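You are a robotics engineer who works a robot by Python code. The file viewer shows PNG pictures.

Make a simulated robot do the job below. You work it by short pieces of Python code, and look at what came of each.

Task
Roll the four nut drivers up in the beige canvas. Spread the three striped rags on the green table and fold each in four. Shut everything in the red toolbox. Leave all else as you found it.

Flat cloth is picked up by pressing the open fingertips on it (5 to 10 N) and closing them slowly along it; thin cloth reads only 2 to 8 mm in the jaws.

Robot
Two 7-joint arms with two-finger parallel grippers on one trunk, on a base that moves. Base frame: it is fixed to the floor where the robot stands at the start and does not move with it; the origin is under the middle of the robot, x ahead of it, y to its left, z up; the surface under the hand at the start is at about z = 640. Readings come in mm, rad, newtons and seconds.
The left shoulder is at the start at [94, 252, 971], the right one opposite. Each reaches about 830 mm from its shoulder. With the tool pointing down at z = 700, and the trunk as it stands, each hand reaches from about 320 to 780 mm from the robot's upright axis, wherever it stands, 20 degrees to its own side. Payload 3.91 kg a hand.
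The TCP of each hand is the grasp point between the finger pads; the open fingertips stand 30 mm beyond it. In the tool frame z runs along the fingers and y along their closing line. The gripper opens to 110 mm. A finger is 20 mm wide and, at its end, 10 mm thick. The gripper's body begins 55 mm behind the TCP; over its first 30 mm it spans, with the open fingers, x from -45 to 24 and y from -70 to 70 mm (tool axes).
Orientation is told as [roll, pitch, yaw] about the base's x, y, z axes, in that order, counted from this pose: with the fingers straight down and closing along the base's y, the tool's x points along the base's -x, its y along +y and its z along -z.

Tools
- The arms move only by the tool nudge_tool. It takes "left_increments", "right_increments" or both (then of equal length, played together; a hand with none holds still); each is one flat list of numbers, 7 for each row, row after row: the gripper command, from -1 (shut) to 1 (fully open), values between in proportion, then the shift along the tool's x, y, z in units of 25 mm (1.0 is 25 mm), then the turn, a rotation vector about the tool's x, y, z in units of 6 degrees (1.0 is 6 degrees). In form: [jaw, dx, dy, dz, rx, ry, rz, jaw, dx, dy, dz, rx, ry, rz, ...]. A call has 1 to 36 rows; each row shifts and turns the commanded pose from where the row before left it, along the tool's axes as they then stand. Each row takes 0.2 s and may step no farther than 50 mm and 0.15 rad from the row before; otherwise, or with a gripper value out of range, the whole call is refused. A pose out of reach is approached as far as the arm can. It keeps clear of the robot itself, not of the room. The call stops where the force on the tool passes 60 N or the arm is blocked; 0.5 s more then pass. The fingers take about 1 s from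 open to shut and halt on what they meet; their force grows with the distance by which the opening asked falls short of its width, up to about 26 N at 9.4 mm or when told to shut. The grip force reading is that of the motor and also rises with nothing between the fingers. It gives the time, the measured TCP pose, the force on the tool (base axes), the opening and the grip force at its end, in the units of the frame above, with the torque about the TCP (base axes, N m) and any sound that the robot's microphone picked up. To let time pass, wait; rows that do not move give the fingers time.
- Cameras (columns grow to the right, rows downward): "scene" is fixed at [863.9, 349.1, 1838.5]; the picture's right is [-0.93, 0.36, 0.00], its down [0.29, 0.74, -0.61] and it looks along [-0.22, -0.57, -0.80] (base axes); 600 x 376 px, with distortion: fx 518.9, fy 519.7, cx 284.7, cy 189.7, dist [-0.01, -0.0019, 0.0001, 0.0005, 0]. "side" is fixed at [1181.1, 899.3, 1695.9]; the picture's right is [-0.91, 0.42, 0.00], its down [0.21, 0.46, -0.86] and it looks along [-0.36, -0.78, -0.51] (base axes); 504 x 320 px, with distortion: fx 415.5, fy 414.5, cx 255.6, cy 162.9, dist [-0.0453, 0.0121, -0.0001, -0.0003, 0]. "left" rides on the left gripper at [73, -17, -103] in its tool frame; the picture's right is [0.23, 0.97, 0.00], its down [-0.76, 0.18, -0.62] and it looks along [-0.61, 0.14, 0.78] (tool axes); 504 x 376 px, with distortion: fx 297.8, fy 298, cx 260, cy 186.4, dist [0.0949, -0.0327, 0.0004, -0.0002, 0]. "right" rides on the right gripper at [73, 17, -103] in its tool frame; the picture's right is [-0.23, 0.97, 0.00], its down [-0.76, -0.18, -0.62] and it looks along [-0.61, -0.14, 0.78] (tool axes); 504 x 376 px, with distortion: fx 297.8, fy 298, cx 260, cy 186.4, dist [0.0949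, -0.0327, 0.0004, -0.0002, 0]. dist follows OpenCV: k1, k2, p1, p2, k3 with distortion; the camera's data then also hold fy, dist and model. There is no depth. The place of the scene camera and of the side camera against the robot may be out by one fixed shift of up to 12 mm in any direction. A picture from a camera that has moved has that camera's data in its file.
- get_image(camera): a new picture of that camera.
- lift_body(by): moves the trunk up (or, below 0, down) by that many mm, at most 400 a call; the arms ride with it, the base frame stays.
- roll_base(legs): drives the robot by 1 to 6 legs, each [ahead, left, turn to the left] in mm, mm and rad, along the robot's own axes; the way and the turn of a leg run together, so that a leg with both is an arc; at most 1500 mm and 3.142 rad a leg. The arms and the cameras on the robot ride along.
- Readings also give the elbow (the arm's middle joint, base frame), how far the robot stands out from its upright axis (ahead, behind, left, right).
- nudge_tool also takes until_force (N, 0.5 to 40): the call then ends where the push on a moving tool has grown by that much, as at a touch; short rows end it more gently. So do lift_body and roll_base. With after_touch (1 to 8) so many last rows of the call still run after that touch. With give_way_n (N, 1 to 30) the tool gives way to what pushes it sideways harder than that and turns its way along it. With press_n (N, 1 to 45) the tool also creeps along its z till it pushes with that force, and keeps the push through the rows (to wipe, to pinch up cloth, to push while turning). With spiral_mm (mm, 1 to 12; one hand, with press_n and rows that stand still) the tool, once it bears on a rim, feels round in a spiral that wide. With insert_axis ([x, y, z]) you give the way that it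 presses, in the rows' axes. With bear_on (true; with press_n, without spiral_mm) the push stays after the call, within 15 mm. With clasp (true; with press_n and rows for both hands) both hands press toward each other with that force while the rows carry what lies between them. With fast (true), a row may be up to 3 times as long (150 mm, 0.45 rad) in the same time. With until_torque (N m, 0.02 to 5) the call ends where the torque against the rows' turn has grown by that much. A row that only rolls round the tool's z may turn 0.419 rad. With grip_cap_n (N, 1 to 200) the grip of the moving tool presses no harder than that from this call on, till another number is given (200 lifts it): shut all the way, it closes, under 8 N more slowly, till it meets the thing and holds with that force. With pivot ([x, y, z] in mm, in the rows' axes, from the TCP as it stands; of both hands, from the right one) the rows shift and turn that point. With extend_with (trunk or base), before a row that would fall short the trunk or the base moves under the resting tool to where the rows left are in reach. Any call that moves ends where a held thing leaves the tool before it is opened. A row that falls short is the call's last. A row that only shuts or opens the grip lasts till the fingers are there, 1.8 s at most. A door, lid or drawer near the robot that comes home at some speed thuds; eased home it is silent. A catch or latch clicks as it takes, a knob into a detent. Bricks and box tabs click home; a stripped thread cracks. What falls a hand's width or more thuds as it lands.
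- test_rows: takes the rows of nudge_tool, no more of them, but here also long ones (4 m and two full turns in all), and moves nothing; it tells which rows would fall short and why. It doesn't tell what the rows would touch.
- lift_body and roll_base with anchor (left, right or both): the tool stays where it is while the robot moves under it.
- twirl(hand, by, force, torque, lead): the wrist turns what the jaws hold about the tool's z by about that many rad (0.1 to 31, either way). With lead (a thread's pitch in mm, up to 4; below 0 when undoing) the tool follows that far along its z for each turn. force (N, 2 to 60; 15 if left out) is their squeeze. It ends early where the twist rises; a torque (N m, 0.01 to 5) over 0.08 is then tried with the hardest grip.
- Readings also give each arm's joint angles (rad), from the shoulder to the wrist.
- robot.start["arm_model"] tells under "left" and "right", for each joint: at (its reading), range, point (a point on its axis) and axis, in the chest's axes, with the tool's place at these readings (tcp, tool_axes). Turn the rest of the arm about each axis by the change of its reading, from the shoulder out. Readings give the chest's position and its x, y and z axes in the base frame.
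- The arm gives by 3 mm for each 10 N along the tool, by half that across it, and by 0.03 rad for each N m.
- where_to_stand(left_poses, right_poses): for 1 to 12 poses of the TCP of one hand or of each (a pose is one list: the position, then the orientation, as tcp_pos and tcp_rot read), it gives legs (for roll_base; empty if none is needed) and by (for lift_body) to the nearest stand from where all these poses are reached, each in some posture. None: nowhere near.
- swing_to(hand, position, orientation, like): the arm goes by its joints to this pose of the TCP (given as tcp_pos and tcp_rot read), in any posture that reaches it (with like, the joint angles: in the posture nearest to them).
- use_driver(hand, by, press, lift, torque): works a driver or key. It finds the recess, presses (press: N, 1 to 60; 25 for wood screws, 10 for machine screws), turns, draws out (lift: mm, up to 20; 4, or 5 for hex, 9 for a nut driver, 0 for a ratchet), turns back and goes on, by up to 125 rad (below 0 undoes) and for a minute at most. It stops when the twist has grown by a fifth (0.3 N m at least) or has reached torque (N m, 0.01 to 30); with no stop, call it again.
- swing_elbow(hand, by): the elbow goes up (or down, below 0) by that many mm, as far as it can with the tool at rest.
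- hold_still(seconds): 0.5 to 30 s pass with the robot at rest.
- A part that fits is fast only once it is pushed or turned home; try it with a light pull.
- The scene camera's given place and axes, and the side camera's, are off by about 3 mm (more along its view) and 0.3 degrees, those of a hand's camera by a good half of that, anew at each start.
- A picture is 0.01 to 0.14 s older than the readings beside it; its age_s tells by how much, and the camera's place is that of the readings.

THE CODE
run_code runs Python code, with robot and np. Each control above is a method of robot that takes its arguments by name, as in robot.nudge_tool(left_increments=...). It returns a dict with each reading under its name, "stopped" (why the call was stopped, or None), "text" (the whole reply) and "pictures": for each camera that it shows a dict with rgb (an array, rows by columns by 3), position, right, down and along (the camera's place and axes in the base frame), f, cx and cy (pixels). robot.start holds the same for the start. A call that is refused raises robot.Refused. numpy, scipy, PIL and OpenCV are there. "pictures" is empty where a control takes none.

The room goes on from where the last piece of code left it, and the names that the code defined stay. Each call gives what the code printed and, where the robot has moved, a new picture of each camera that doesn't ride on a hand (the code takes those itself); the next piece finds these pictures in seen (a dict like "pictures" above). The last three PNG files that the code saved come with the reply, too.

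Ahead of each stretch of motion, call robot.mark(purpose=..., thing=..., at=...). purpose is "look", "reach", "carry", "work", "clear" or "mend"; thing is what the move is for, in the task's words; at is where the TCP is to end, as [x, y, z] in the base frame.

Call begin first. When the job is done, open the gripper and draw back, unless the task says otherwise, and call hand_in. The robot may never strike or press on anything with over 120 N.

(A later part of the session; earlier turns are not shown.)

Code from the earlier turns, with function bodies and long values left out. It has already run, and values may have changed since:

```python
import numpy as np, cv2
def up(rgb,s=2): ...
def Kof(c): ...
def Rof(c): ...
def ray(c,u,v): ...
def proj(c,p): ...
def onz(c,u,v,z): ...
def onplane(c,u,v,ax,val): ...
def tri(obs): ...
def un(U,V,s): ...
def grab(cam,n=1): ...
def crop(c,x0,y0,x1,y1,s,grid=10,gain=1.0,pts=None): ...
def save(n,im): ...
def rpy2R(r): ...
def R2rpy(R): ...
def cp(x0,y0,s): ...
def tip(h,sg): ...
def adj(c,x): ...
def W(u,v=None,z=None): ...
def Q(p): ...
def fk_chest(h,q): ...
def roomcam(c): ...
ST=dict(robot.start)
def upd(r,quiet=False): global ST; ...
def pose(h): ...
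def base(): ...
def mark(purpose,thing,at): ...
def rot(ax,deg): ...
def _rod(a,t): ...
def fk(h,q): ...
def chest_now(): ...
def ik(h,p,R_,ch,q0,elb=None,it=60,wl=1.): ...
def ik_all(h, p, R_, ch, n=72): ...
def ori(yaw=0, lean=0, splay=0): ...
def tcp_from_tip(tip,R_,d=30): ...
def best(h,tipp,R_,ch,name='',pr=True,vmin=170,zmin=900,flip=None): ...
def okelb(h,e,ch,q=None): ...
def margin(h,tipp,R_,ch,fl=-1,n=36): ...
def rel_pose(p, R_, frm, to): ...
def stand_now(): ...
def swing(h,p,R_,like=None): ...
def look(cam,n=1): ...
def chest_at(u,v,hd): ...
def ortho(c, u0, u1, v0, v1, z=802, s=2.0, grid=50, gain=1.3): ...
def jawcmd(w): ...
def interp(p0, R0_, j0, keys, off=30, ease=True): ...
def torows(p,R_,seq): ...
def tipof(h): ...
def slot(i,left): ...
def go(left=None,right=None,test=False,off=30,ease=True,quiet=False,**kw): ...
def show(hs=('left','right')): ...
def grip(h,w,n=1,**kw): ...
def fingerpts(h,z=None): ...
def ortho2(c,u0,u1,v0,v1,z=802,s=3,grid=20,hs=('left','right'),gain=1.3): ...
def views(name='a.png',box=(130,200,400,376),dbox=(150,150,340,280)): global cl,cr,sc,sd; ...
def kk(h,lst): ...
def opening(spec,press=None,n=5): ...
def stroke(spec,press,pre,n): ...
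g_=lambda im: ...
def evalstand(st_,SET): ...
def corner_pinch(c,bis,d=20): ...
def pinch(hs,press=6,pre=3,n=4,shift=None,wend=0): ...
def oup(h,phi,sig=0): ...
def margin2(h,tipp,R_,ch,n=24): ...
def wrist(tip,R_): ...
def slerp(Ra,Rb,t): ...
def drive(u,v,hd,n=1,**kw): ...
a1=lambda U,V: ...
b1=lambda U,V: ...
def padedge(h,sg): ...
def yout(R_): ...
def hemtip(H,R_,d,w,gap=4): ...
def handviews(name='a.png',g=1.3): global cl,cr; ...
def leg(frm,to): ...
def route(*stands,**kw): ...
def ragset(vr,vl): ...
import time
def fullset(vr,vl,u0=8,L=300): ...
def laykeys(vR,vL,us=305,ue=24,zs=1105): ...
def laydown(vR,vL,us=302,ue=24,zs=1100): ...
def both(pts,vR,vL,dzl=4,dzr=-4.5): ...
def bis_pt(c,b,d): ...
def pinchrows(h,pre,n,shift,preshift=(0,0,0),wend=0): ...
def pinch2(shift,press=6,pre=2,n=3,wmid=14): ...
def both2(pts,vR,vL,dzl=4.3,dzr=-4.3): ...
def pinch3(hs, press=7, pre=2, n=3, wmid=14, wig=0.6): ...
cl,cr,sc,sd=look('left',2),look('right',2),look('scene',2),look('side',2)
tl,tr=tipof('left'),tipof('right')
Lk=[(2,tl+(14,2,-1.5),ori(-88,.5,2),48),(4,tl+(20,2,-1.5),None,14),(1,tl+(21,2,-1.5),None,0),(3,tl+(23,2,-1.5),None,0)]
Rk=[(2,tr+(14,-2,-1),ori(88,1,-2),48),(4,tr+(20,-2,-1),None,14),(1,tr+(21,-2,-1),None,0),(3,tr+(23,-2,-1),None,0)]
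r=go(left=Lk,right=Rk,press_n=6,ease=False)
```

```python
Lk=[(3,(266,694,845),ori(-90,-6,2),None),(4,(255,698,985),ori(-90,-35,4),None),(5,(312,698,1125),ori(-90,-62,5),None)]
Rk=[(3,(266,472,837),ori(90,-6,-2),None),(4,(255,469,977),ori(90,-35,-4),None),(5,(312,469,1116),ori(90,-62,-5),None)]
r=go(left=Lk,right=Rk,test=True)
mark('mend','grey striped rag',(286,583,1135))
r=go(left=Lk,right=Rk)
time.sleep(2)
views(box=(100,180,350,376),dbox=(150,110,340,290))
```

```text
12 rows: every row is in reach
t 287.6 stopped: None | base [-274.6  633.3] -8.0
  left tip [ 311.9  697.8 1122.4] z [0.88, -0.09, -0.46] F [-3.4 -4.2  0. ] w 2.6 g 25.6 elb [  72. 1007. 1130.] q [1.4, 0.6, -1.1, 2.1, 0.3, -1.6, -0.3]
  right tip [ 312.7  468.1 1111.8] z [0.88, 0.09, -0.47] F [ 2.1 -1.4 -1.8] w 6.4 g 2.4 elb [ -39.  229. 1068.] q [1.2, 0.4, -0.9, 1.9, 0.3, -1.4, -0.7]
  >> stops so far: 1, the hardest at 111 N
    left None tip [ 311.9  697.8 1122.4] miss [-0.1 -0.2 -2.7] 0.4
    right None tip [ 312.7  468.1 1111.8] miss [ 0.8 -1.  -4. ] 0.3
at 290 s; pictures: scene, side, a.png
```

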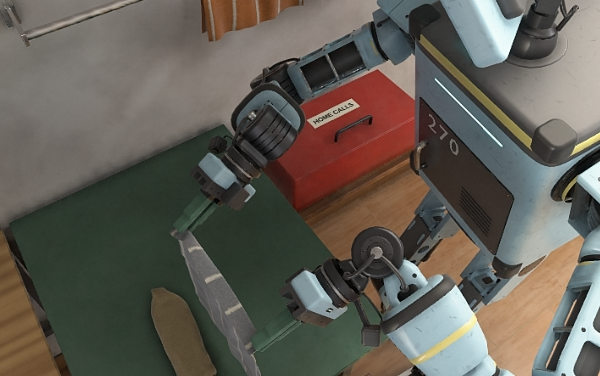

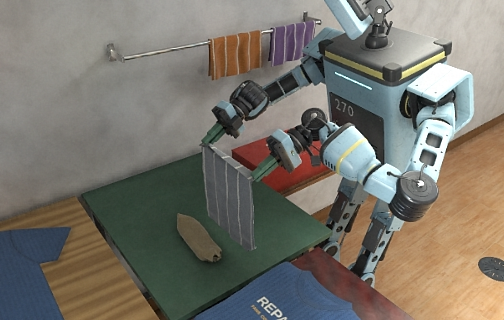

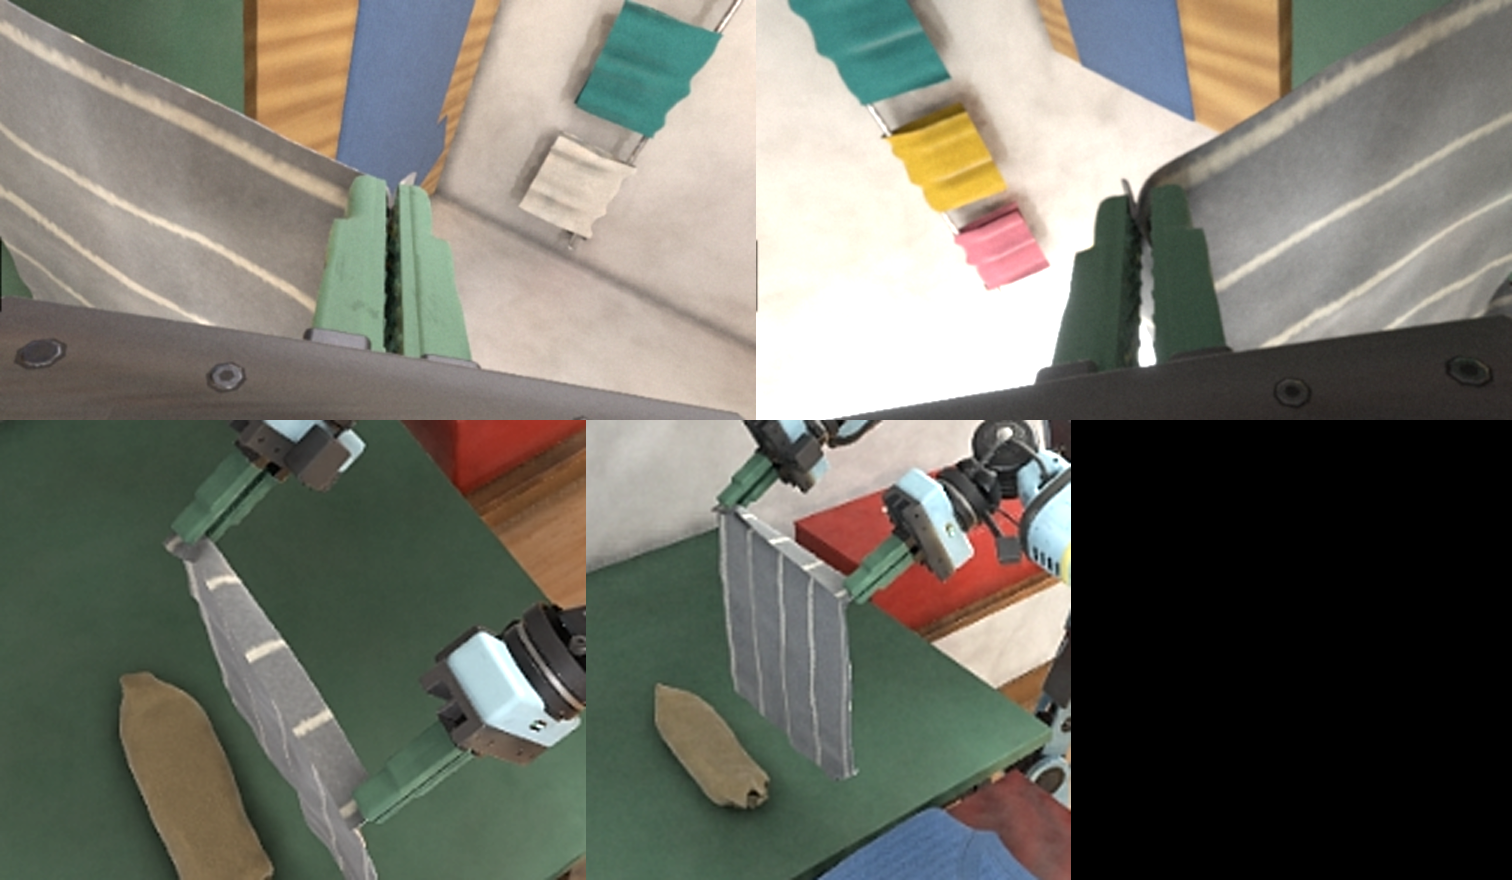

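```python
def both3(pts,vR,vL,sp=3,dzl=4.3,dzr=-4.3):
    return [(n,(u,vL,z+dzl),ori(-90,l,sp),None) for n,u,z,l in pts],[(n,(u,vR,z+dzr),ori(90,l,-sp),None) for n,u,z,l in pts]
Lk,Rk=both3([(3,304,1066,-58),(2,266,1040,-54),(3,196,968,-44),(3,115,915,-36),(3,52,902,-32)],466,695)
r=go(left=Lk,right=Rk,test=True)
mark('work','grey striped rag, first fold',(160,580,846))
r=go(left=Lk,right=Rk)
views(box=(170,200,400,376),dbox=(190,150,340,280))
save('b.png',np.hstack([ortho2(c,40,300,430,730,z=802,s=2.5,grid=20,hs=()) for c in(sc,sd)]))
```

```text
14 rows: every row is in reach
t 293.1 stopped: None | base [-274.7  633.2] -8.0
  left tip [ 51.2 694.4 906.8] z [0.53, -0.05, -0.85] F [-3.5 -4.7  0.3] w 2.6 g 25.9 elb [  -6.  995. 1007.] q [0.9, 0.5, -1.4, 2.5, 0.2, -2.0, 0.0]
  right tip [ 52.2 467.2 897. ] z [0.53, 0.05, -0.85] F [ 2.5 -2.3 -2.1] w 2.6 g 25.8 elb [-181.  188.  982.] q [0.6, 0.6, -1.0, 2.4, 0.2, -1.7, -0.5]
  >> stops so far: 1, the hardest at 111 N
    left None tip [ 51.2 694.4 906.8] miss [-0.8 -0.8  0.5] 0.4
    right None tip [ 52.2 467.2 897. ] miss [ 0.1  1.1 -0.7] 0.2
at 293 s; pictures: scene, side, a.png, b.png
```

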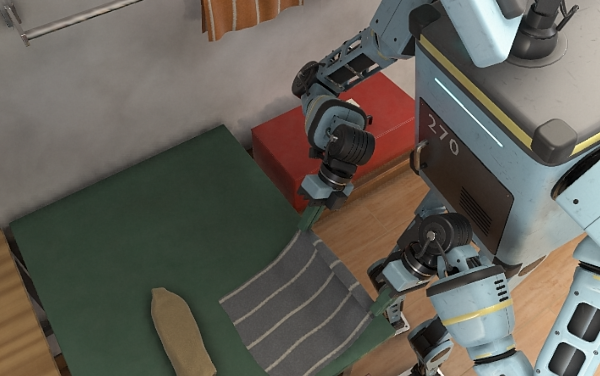

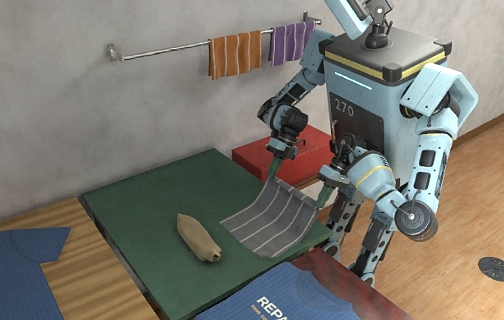

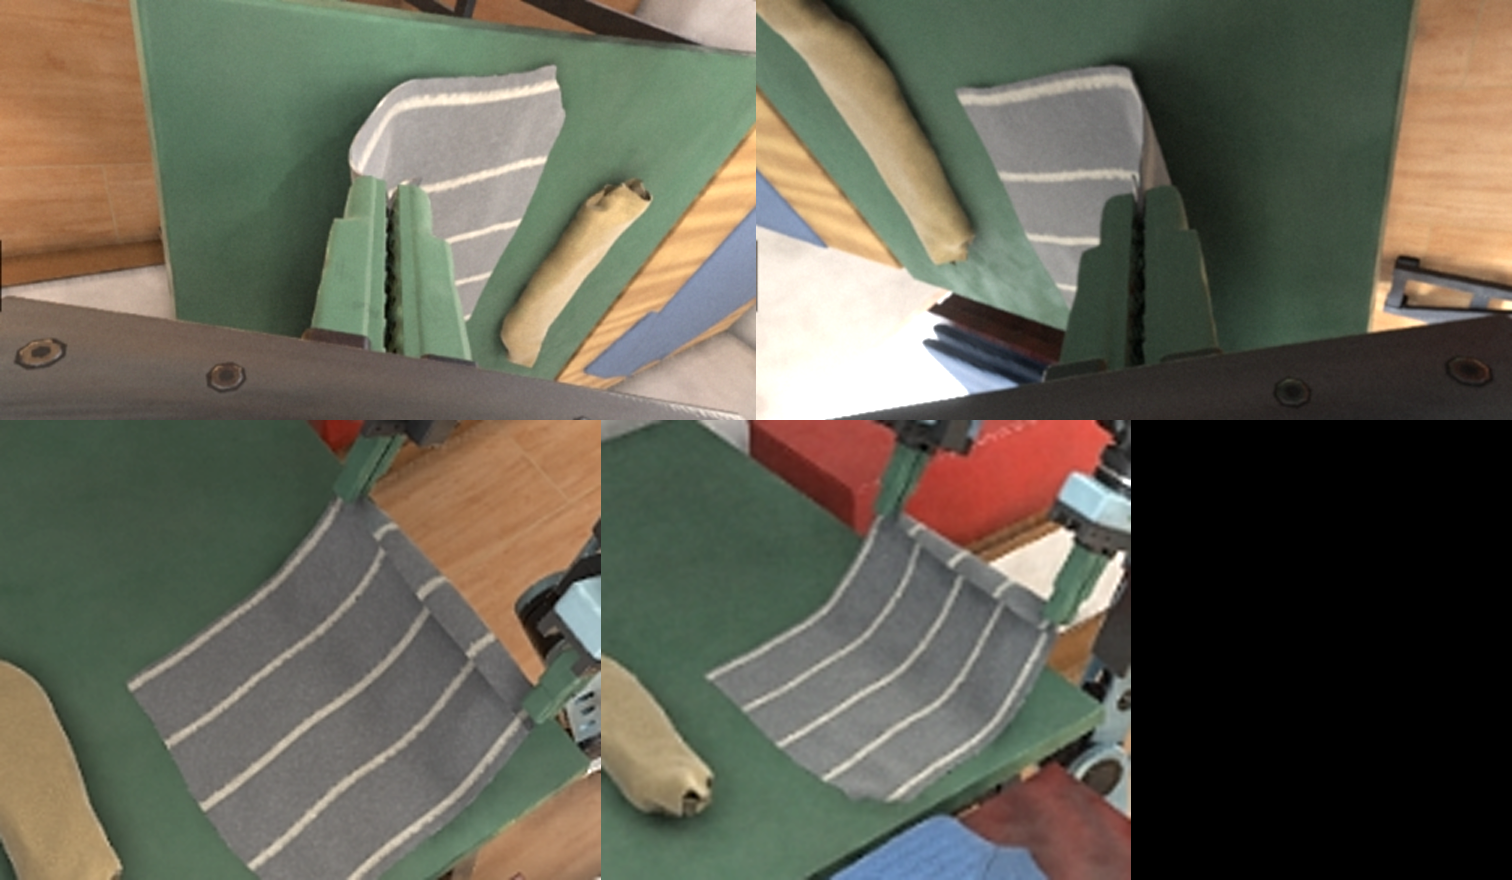

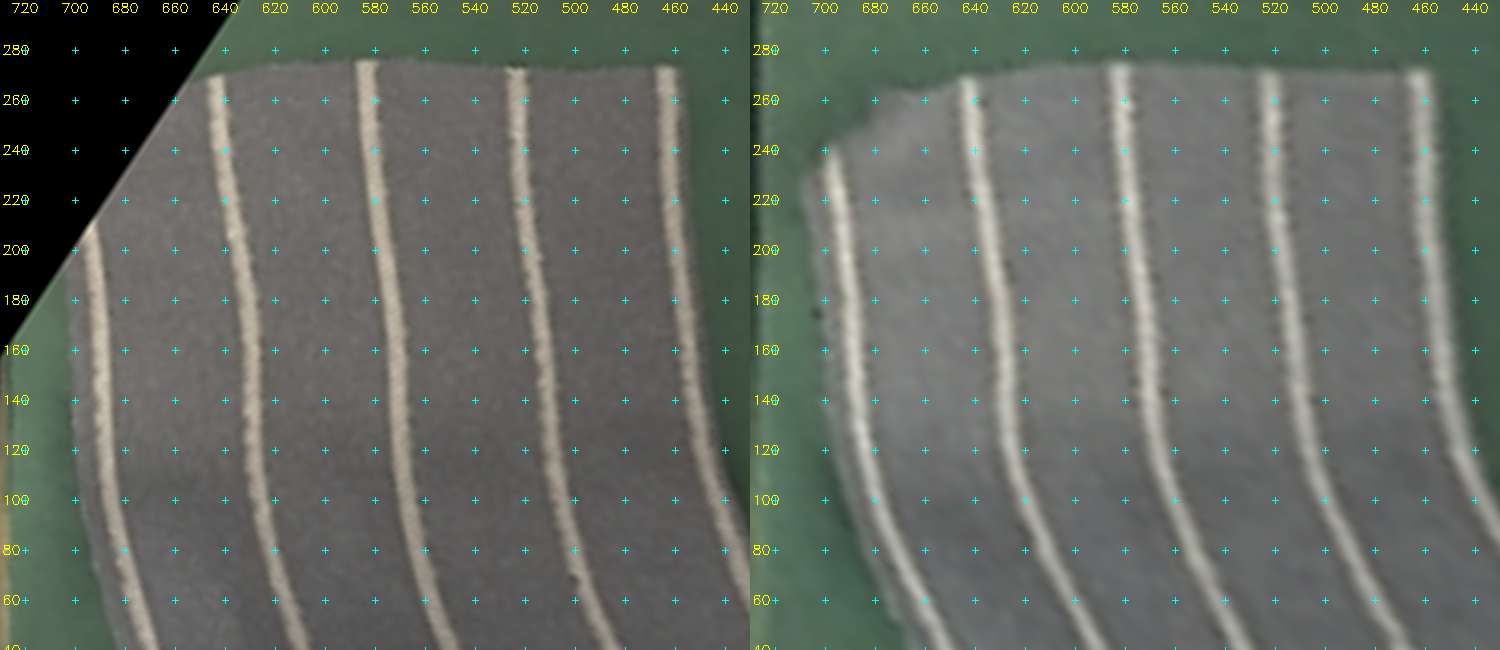

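```python
Lk,Rk=both3([(4,135,880,-16),(4,209,806,0)],467,695,sp=1)
r=go(left=Lk,right=Rk,test=True)
r=go(left=Lk,right=Rk)
views(box=(170,200,400,376),dbox=(190,150,340,280))
save('b.png',np.hstack([ortho2(cl,130,310,560,740,z=807,s=3,grid=20,hs=('left',),gain=1.5),ortho2(cr,130,310,430,610,z=799,s=3,grid=20,hs=('right',),gain=1.5)]))
```

```text
8 rows: every row is in reach
t 295.4 stopped: None | base [-274.6  633.3] -8.0
  left tip [209.2 694.  809.7] z [-0.0, -0.03, -1.0] F [-3.5 -5.8  1.7] w 2.6 g 26.0 elb [  35.  954. 1032.] q [1.0, 0.4, -1.1, 1.5, 0.9, -1.6, -0.5]
  right tip [211.3 467.4 803.7] z [0.0, 0.02, -1.0] F [ 3.9 -3.8  4.1] w 3.4 g 25.8 elb [ -48.  296. 1017.] q [1.0, 0.2, -0.9, 1.3, 0.7, -1.7, -0.9]
  >> stops so far: 1, the hardest at 111 N
    left None tip [209.2 694.  809.7] miss [ 0.3 -0.8 -0.6] 0.5
    right None tip [211.3 467.4 803.7] miss [2.2 0.3 2. ] 0.2
at 295 s; pictures: scene, side, a.png, b.png
```

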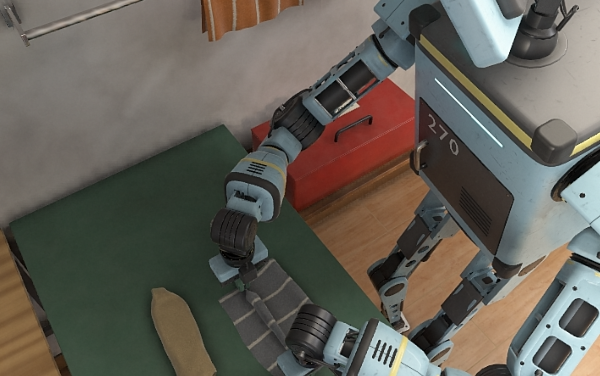

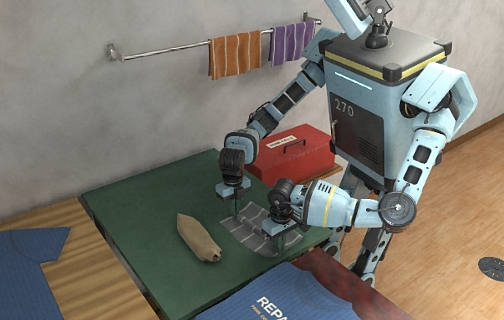

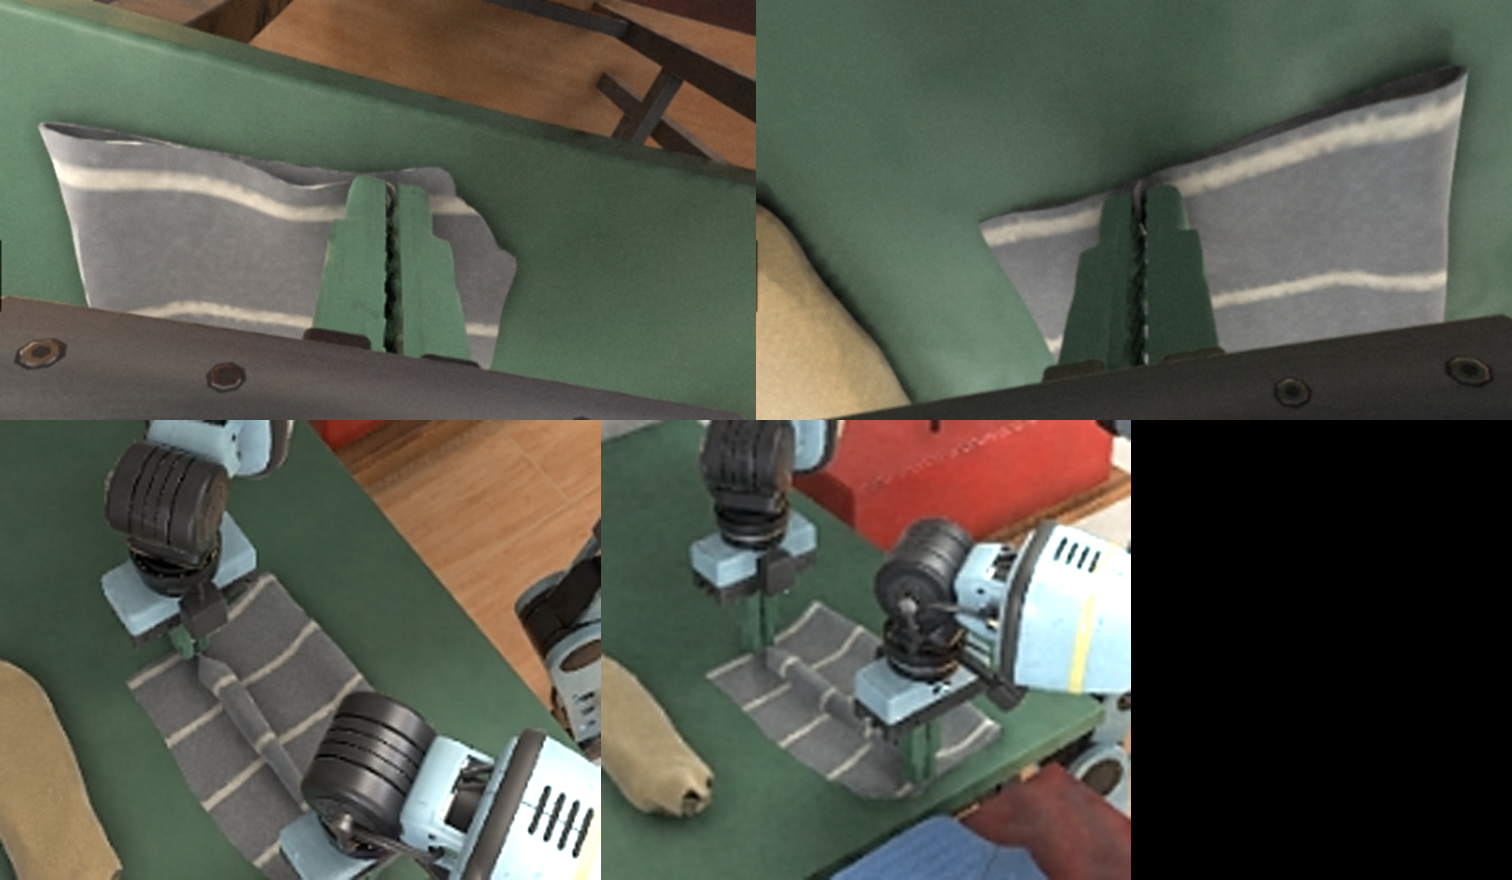

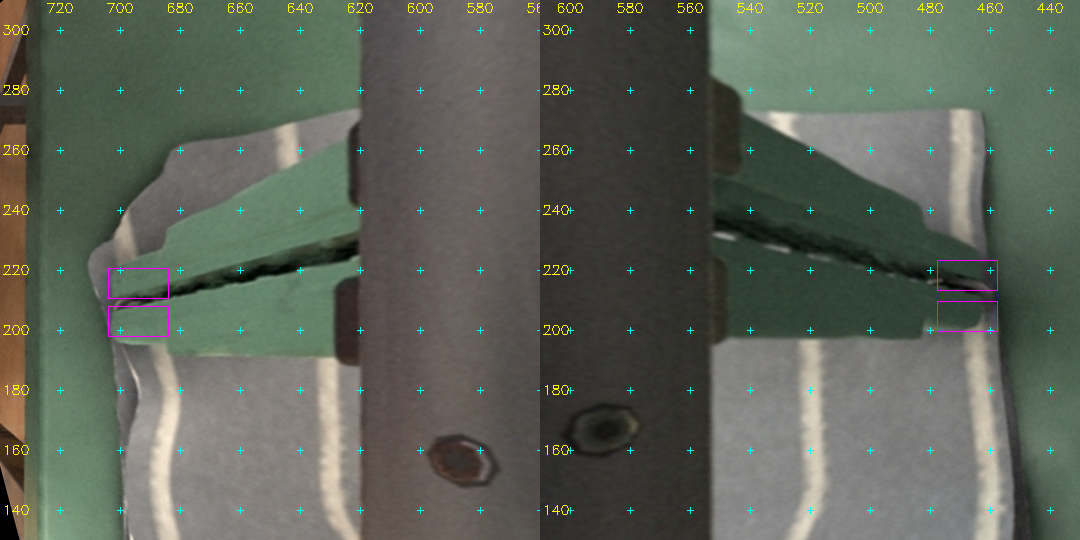

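```python
tl,tr=tipof('left'),tipof('right')
r=go(left=[(5,tl+(23,0,-1.5),None,50),(2,tl+(24,0,26),None,56)],right=[(5,tr+(21,0,-4),None,50),(2,tr+(22,0,24),None,56)],ease=False)
views(box=(170,200,400,376),dbox=(190,150,340,280))
save('b.png',np.hstack([ortho2(c,80,300,430,730,z=804,s=2.5,grid=20,hs=()) for c in(sc,sd)]))
```

```text
t 297.2 stopped: None | base [-274.7  633.3] -8.0
  left tip [233.2 694.7 836.4] z [-0.0, -0.02, -1.0] F [-4.2 -5.3  0.2] w 56.3 g 0.0 elb [  50.  947. 1049.] q [1.1, 0.4, -1.1, 1.5, 1.0, -1.6, -0.6]
  right tip [231.6 466.4 825.6] z [-0.0, 0.02, -1.0] F [ 2.5 -3.7 -2.5] w 55.8 g 0.0 elb [ -32.  303. 1033.] q [1.1, 0.2, -0.9, 1.2, 0.8, -1.7, -1.0]
  >> stops so far: 1, the hardest at 111 N
    left None tip [233.2 694.7 836.4] miss [0.1 0.7 0.7] 0.2
    right None tip [231.6 466.4 825.6] miss [-1.6 -1.  -2.1] 0.3
at 297 s; pictures: scene, side, a.png, b.png
```

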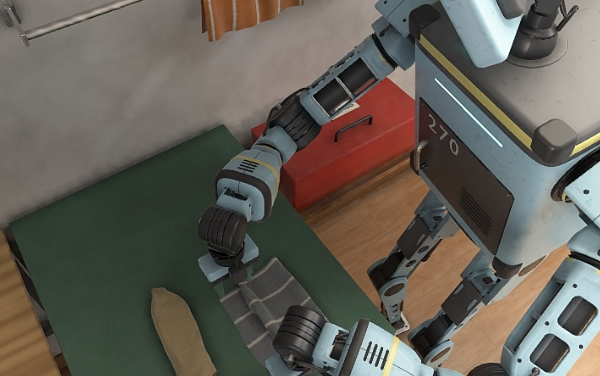

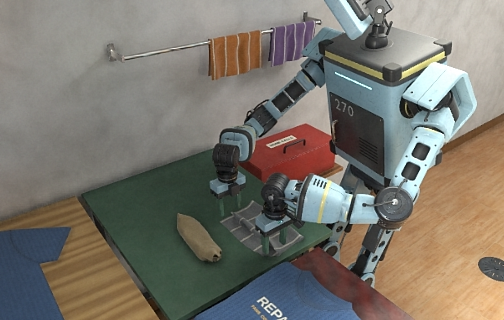

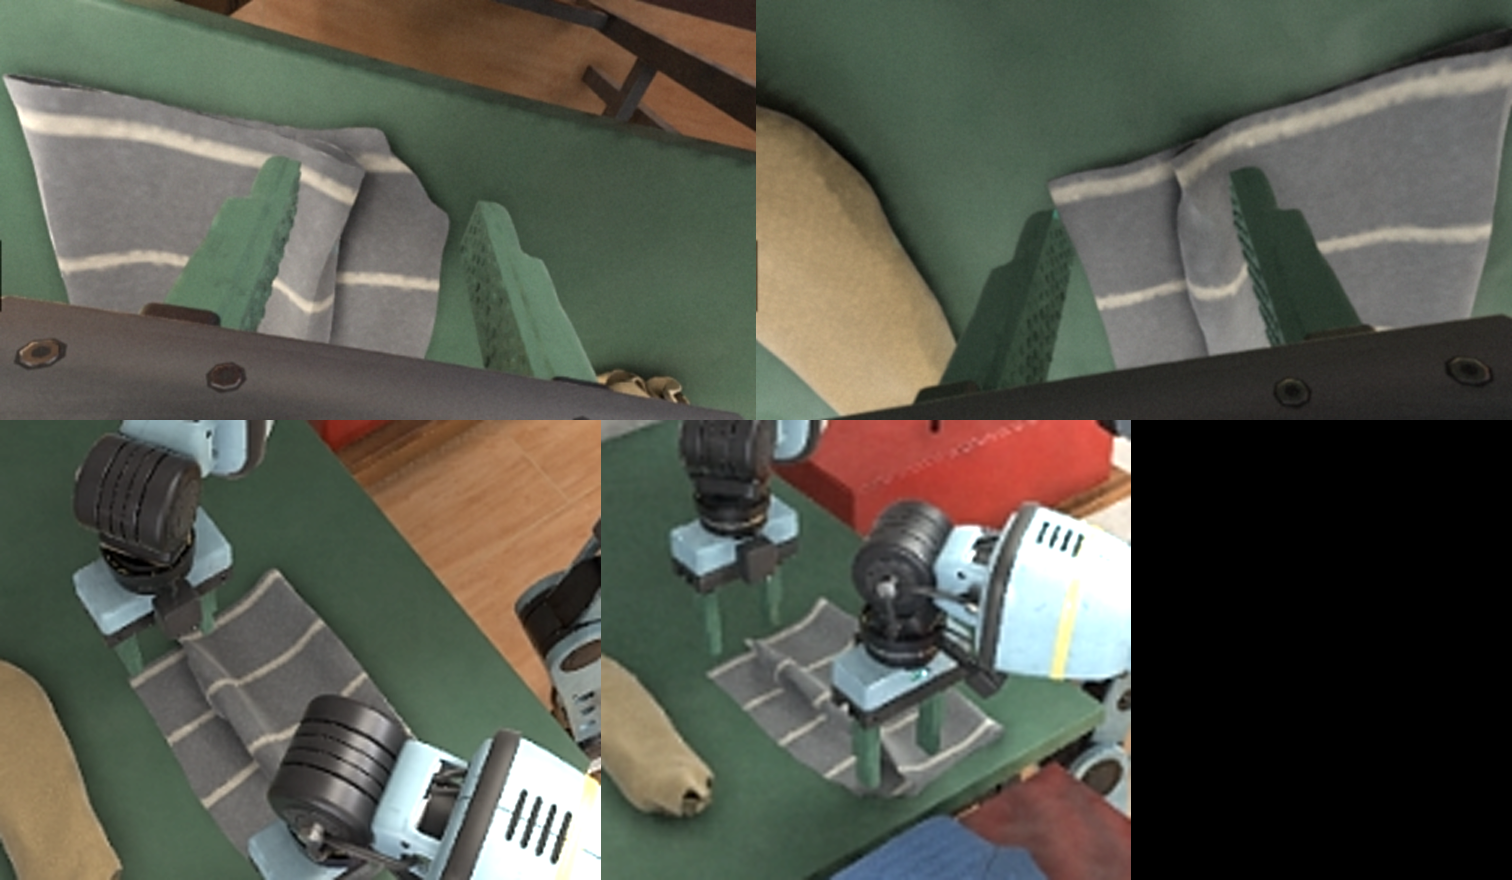

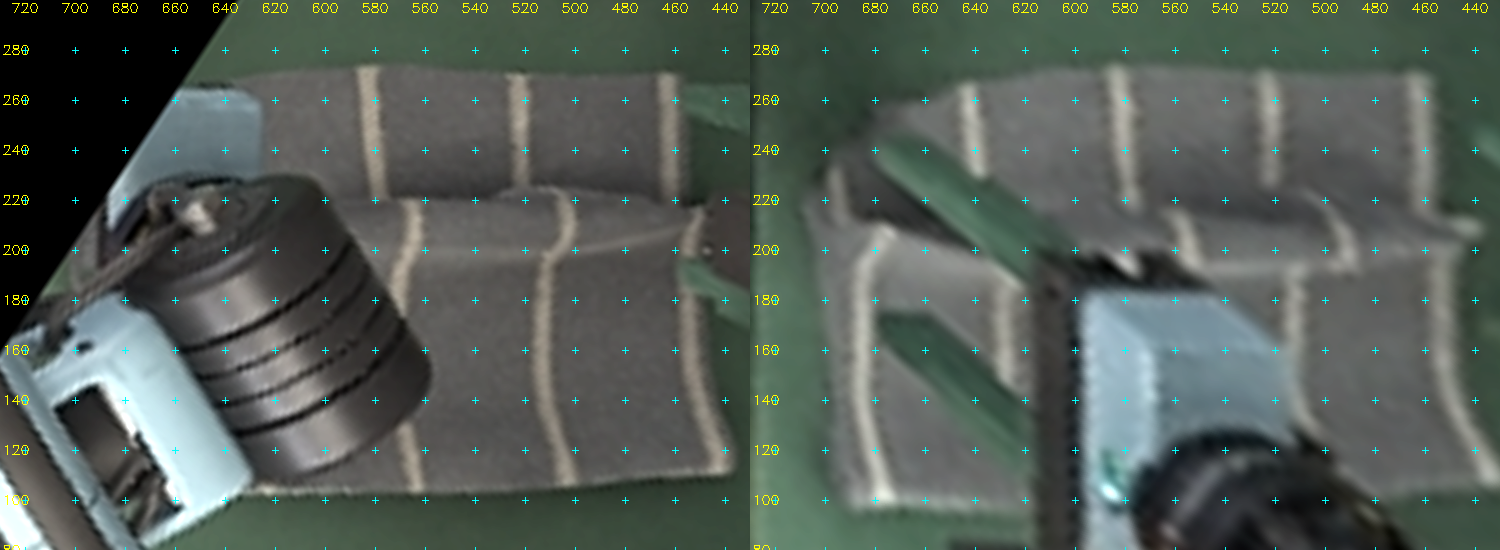

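```python
cl,cr,sc,sd=look('left',3),look('right',3),look('scene',4),look('side',4)
save('a.png',np.hstack([crop(cl,170,60,320,240,4.5,grid=10,gain=1.6),crop(cr,200,60,350,240,4.5,grid=10,gain=1.6)]))
save('b.png',np.hstack([crop(sd,215,200,295,265,10,grid=10,gain=1.7),crop(sc,215,275,295,356,8,grid=10,gain=1.7)[:648].repeat(1,0) if False else cv2.resize(crop(sc,215,275,295,356,8,grid=10,gain=1.7),(640,650))]))
```

```text
at 297 s; pictures: a.png, b.png
```

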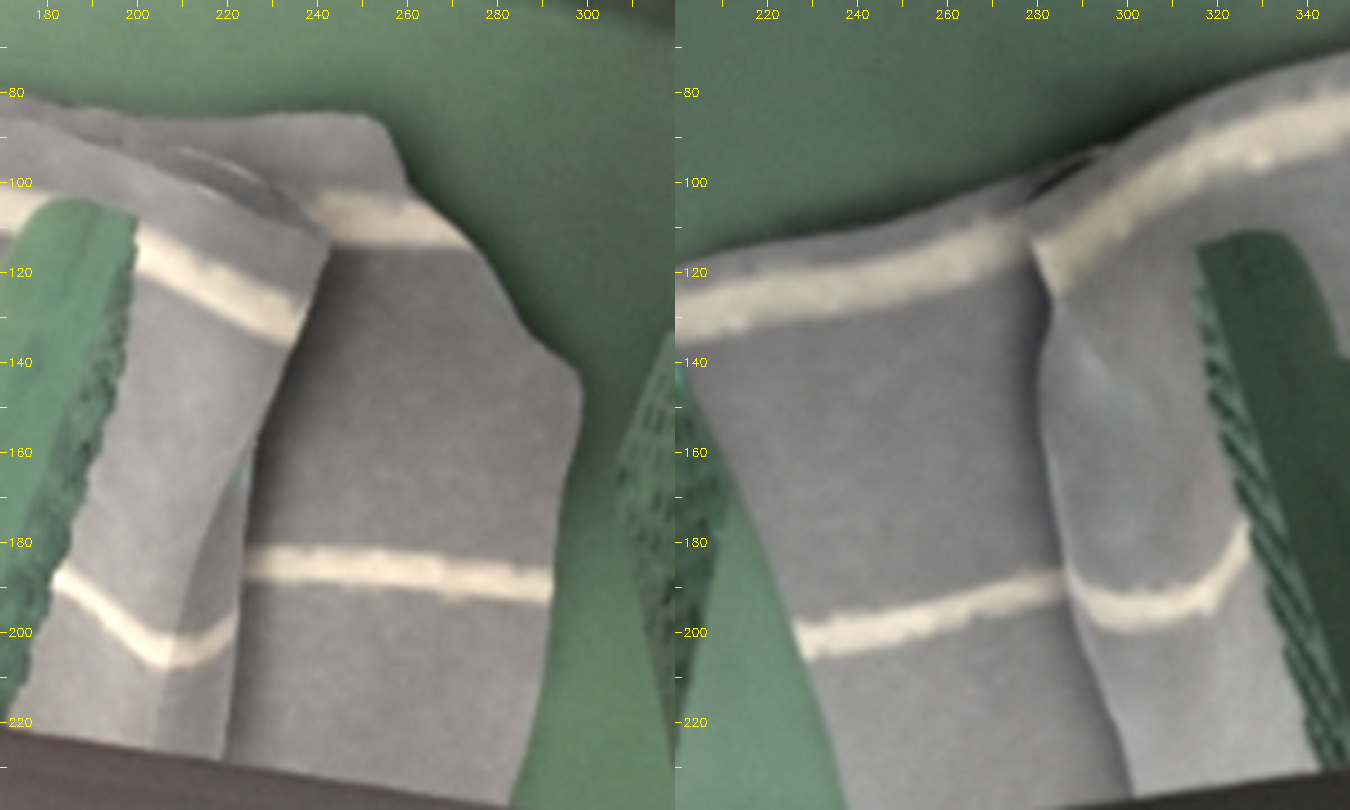

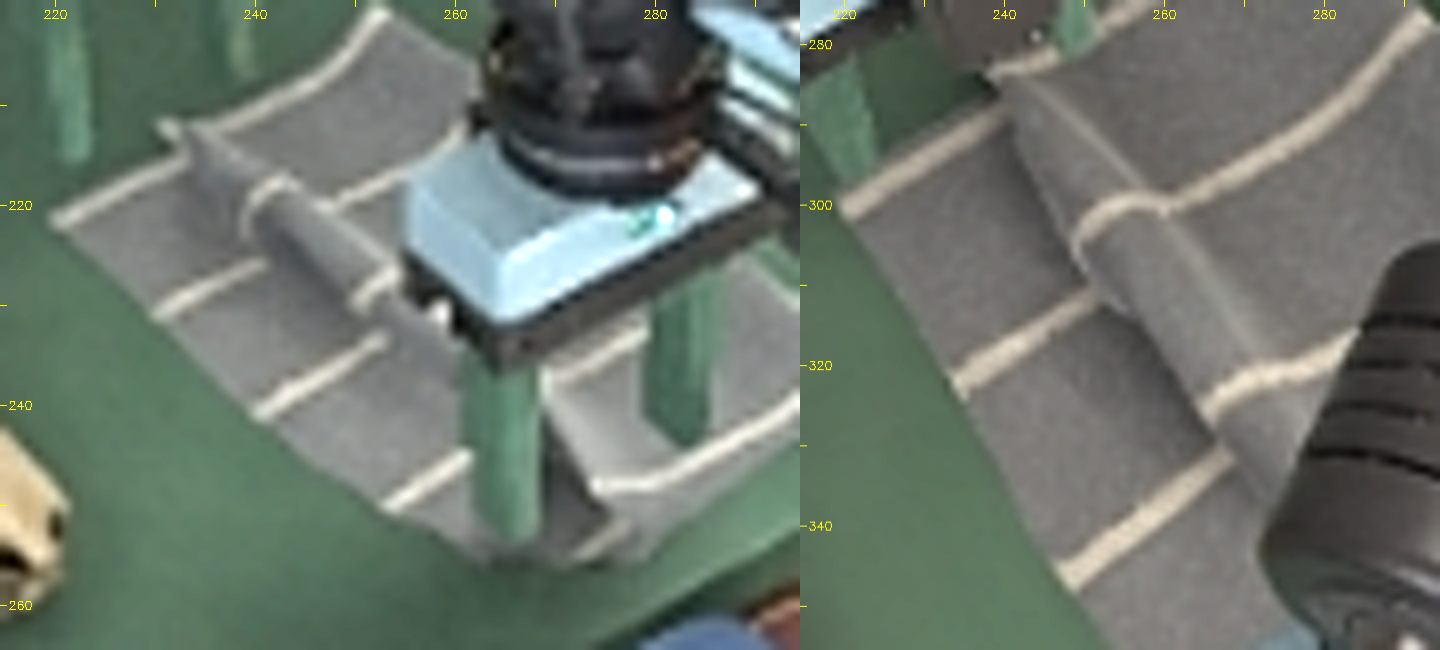

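```python
mark('mend','spine of the halved grey rag',(116,572,860))
r=go(left=[(5,(112,672,838),ori(-88),42)],right=[(5,(118,478,830),ori(92),42)])
views(box=(210,220,400,376),dbox=(210,160,340,270))
save('b.png',np.hstack([ortho2(cl,60,240,560,740,z=807,s=3,grid=20,hs=('left',),gain=1.5),ortho2(cr,60,240,420,600,z=799,s=3,grid=20,hs=('right',),gain=1.5)]))
```

```text
t 298.6 stopped: None | base [-274.6  633.3] -8.0
  left tip [112.1 671.9 837.9] z [0.0, -0.0, -1.0] F [-4.1 -5.2  0.2] w 42.2 g 0.1 elb [  18.  964. 1016.] q [1.0, 0.4, -1.1, 1.9, 0.9, -1.8, -0.2]
  right tip [117.9 478.5 830.1] z [0.01, 0.0, -1.0] F [ 2.5 -3.2 -2.7] w 41.9 g 0.0 elb [-93. 259. 991.] q [0.9, 0.3, -1.0, 1.8, 0.7, -1.8, -0.7]
  >> stops so far: 1, the hardest at 111 N
    left None tip [112.1 671.9 837.9] miss [ 0.  -0.1 -0.1] 0.3
    right None tip [117.9 478.5 830.1] miss [-0.4  0.5  0.1] 0.5
at 299 s; pictures: scene, side, a.png, b.png
```

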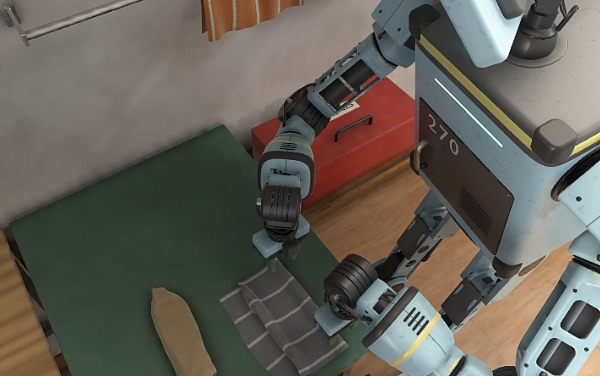

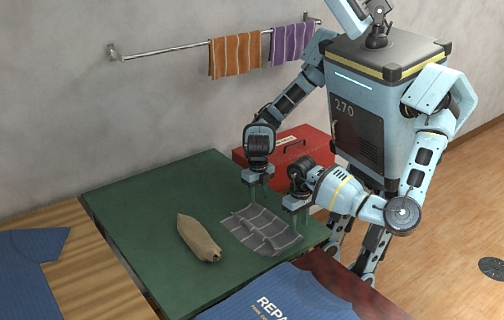

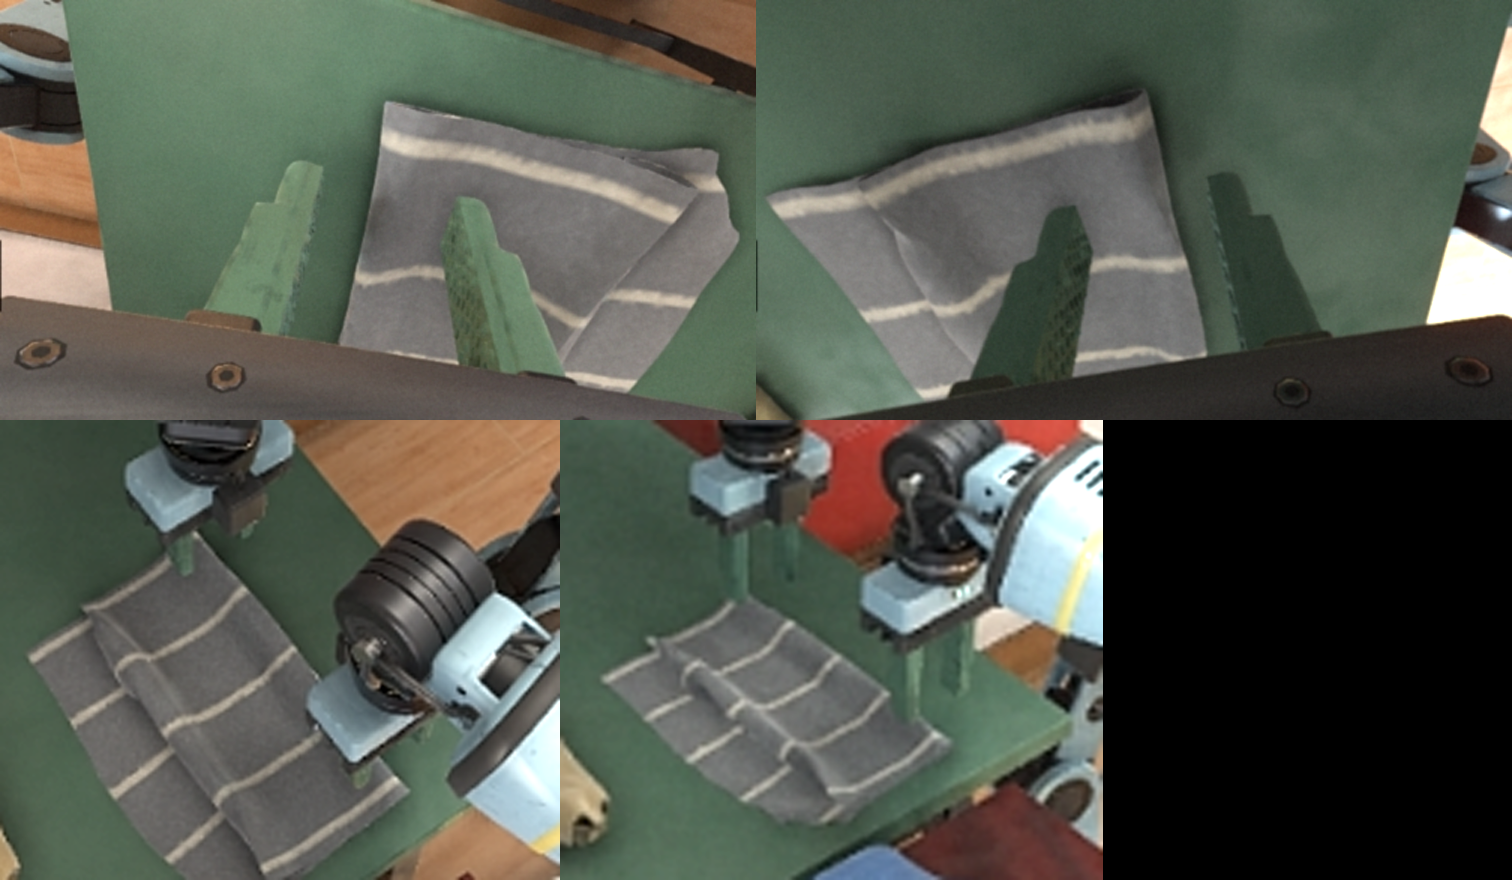

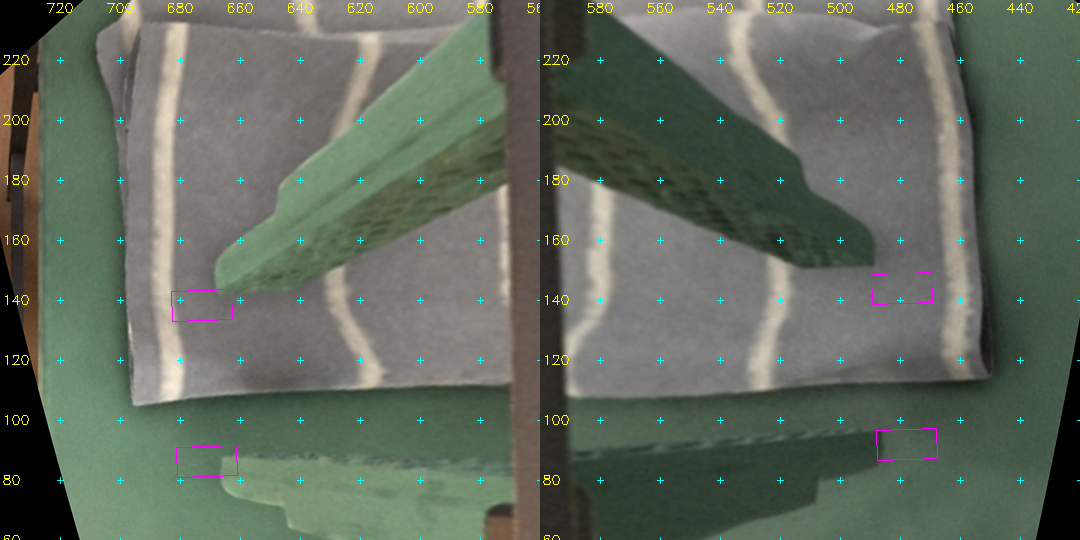

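```python
r=go(left=[(3,(116,674,807.5),ori(-88),42),(3,(132,674.5,807.5),None,14),(1,(133,674.5,807.5),None,0),(3,(134,674.5,808),None,0)],
     right=[(3,(120,476,799.5),ori(91),42),(3,(136,476.3,799.5),None,14),(1,(137,476.3,799.5),None,0),(3,(138,476.3,800),None,0)])
handviews('b.png')
if ST['left_grip_width']>1.5 and ST['right_grip_width']>1.5:
    Lk=[(4,(170,681,890),ori(-90,-14),None),(5,(250,688,982),ori(-90,-30),None)]
    Rk=[(4,(172,483.5,882),ori(90,-14),None),(5,(250,490.5,973),ori(90,-30),None)]
    mark('mend','grey striped rag, first fold',(235,589,1003))
    r=go(left=Lk,right=Rk)
    time.sleep(1.5)
    views(box=(150,220,350,376),dbox=(180,150,340,290))
```

```text
t 300.7 stopped: None | base [-274.6  633.3] -8.0
  left tip [133.9 674.4 807. ] z [-0.0, 0.0, -1.0] F [-4.1 -5.3  0.5] w 2.4 g 25.5 elb [  17.  959. 1012.] q [1.0, 0.4, -1.1, 1.8, 0.8, -1.7, -0.3]
  right tip [138.3 476.2 798.8] z [-0.0, -0.0, -1.0] F [ 2.4 -3.4 -2.5] w 2.2 g 26.1 elb [-88. 269. 990.] q [0.9, 0.3, -1.0, 1.6, 0.7, -1.7, -0.8]
  >> stops so far: 1, the hardest at 111 N
    left None tip [133.9 674.4 807. ] miss [-0.1 -0.2 -1. ] 0.4
    right None tip [138.3 476.2 798.8] miss [ 0.4 -0.1 -1.2] 0.2
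t 303.0 stopped: None | base [-274.8  633.2] -8.0
  left tip [250.4 687.5 982.5] z [0.5, -0.0, -0.86] F [-3.8 -4.6  0.3] w 2.4 g 25.9 elb [  64.  974. 1085.] q [1.2, 0.5, -1.1, 2.0, 0.6, -1.8, -0.3]
  right tip [250.5 490.6 973.1] z [0.5, 0.0, -0.87] F [ 2.1 -2.7 -2.6] w 2.2 g 25.9 elb [ -35.  267. 1045.] q [1.1, 0.3, -0.9, 1.8, 0.5, -1.7, -0.7]
  >> stops so far: 1, the hardest at 111 N
    left None tip [250.4 687.5 982.5] miss [ 0.3 -0.5  0.4] 0.2
    right None tip [250.5 490.6 973.1] miss [0.6 0.1 0.1] 0.2
at 304 s; pictures: scene, side, b.png, a.png
```

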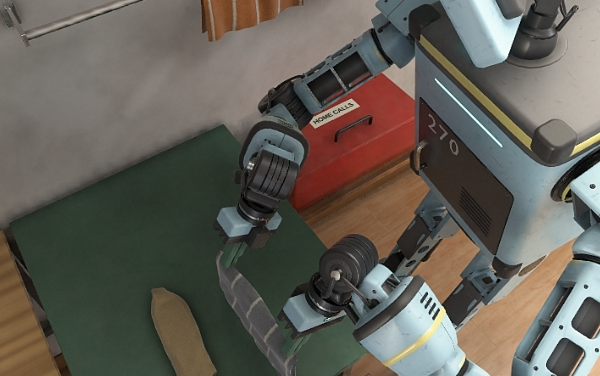

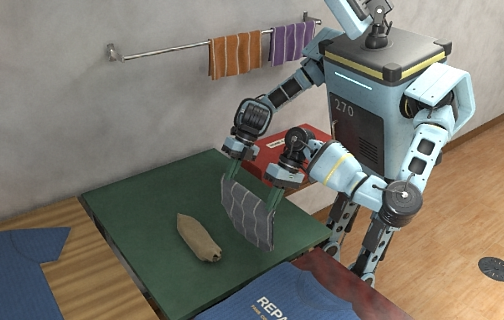

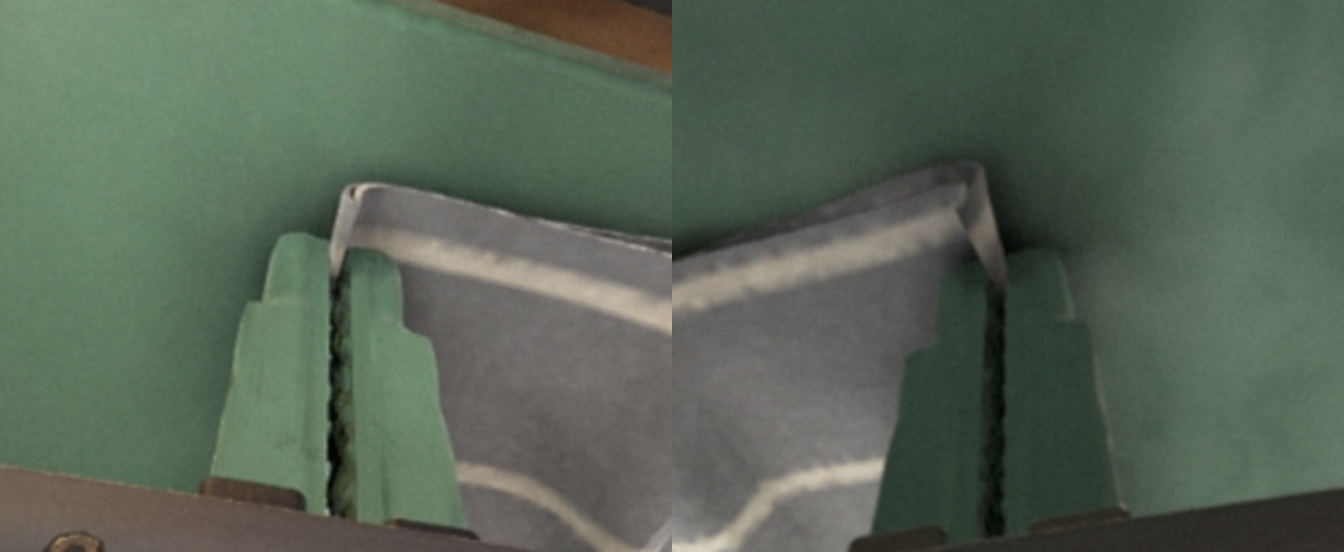

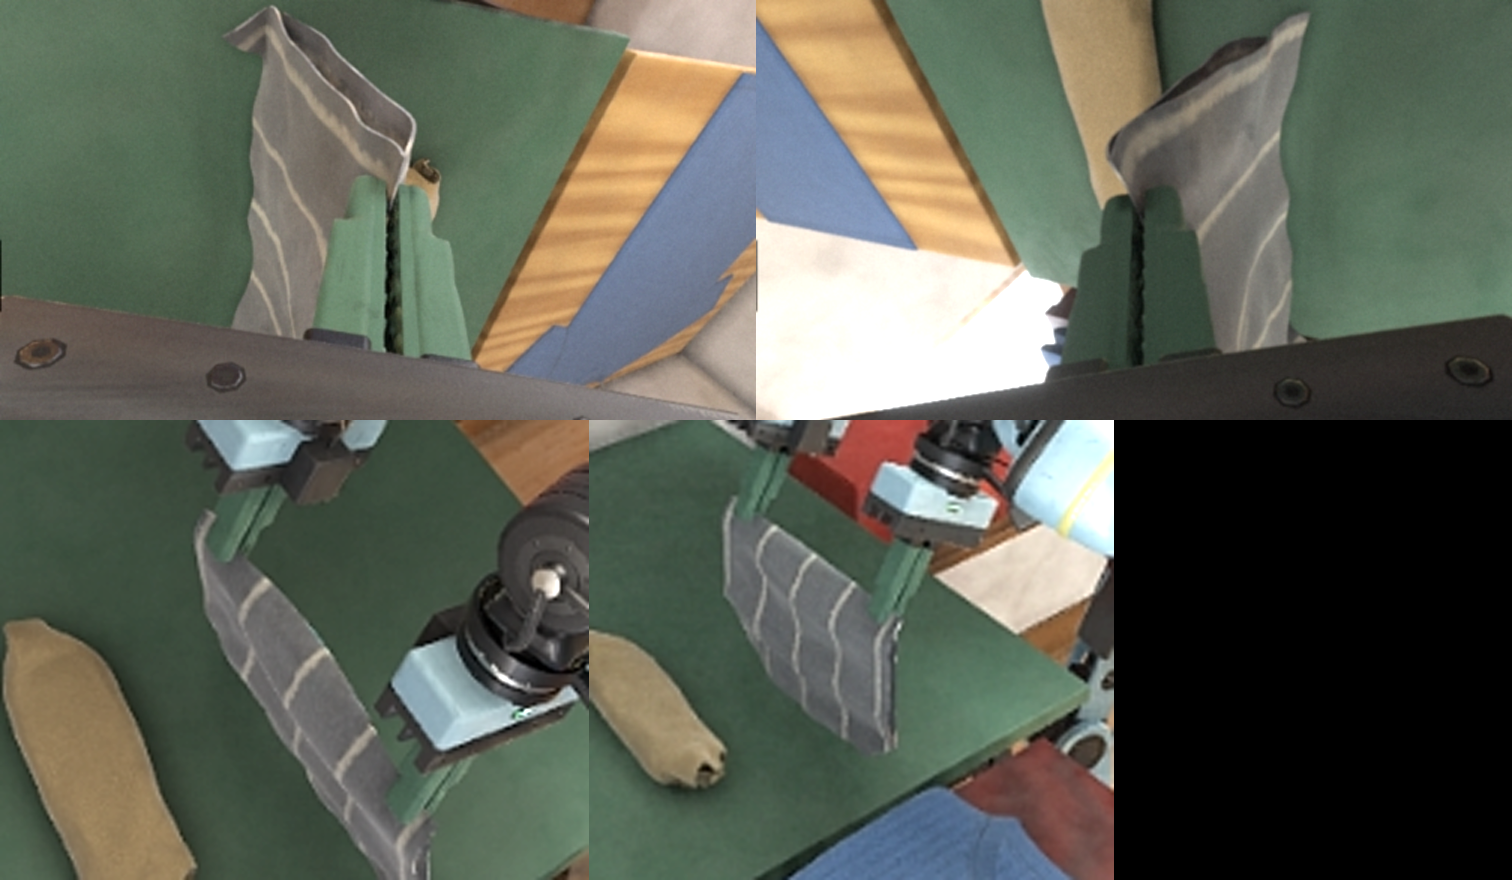

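```python
cl,cr,sc,sd=look('left',3),look('right',3),look('scene',4),look('side',4)
save('a.png',np.hstack([crop(cl,130,0,300,150,4.5,grid=10,gain=1.6),crop(cr,220,0,390,150,4.5,grid=10,gain=1.8)]))
save('b.png',crop(sd,210,170,290,260,10,grid=10,gain=1.7))
```

```text
at 304 s; pictures: a.png, b.png
```

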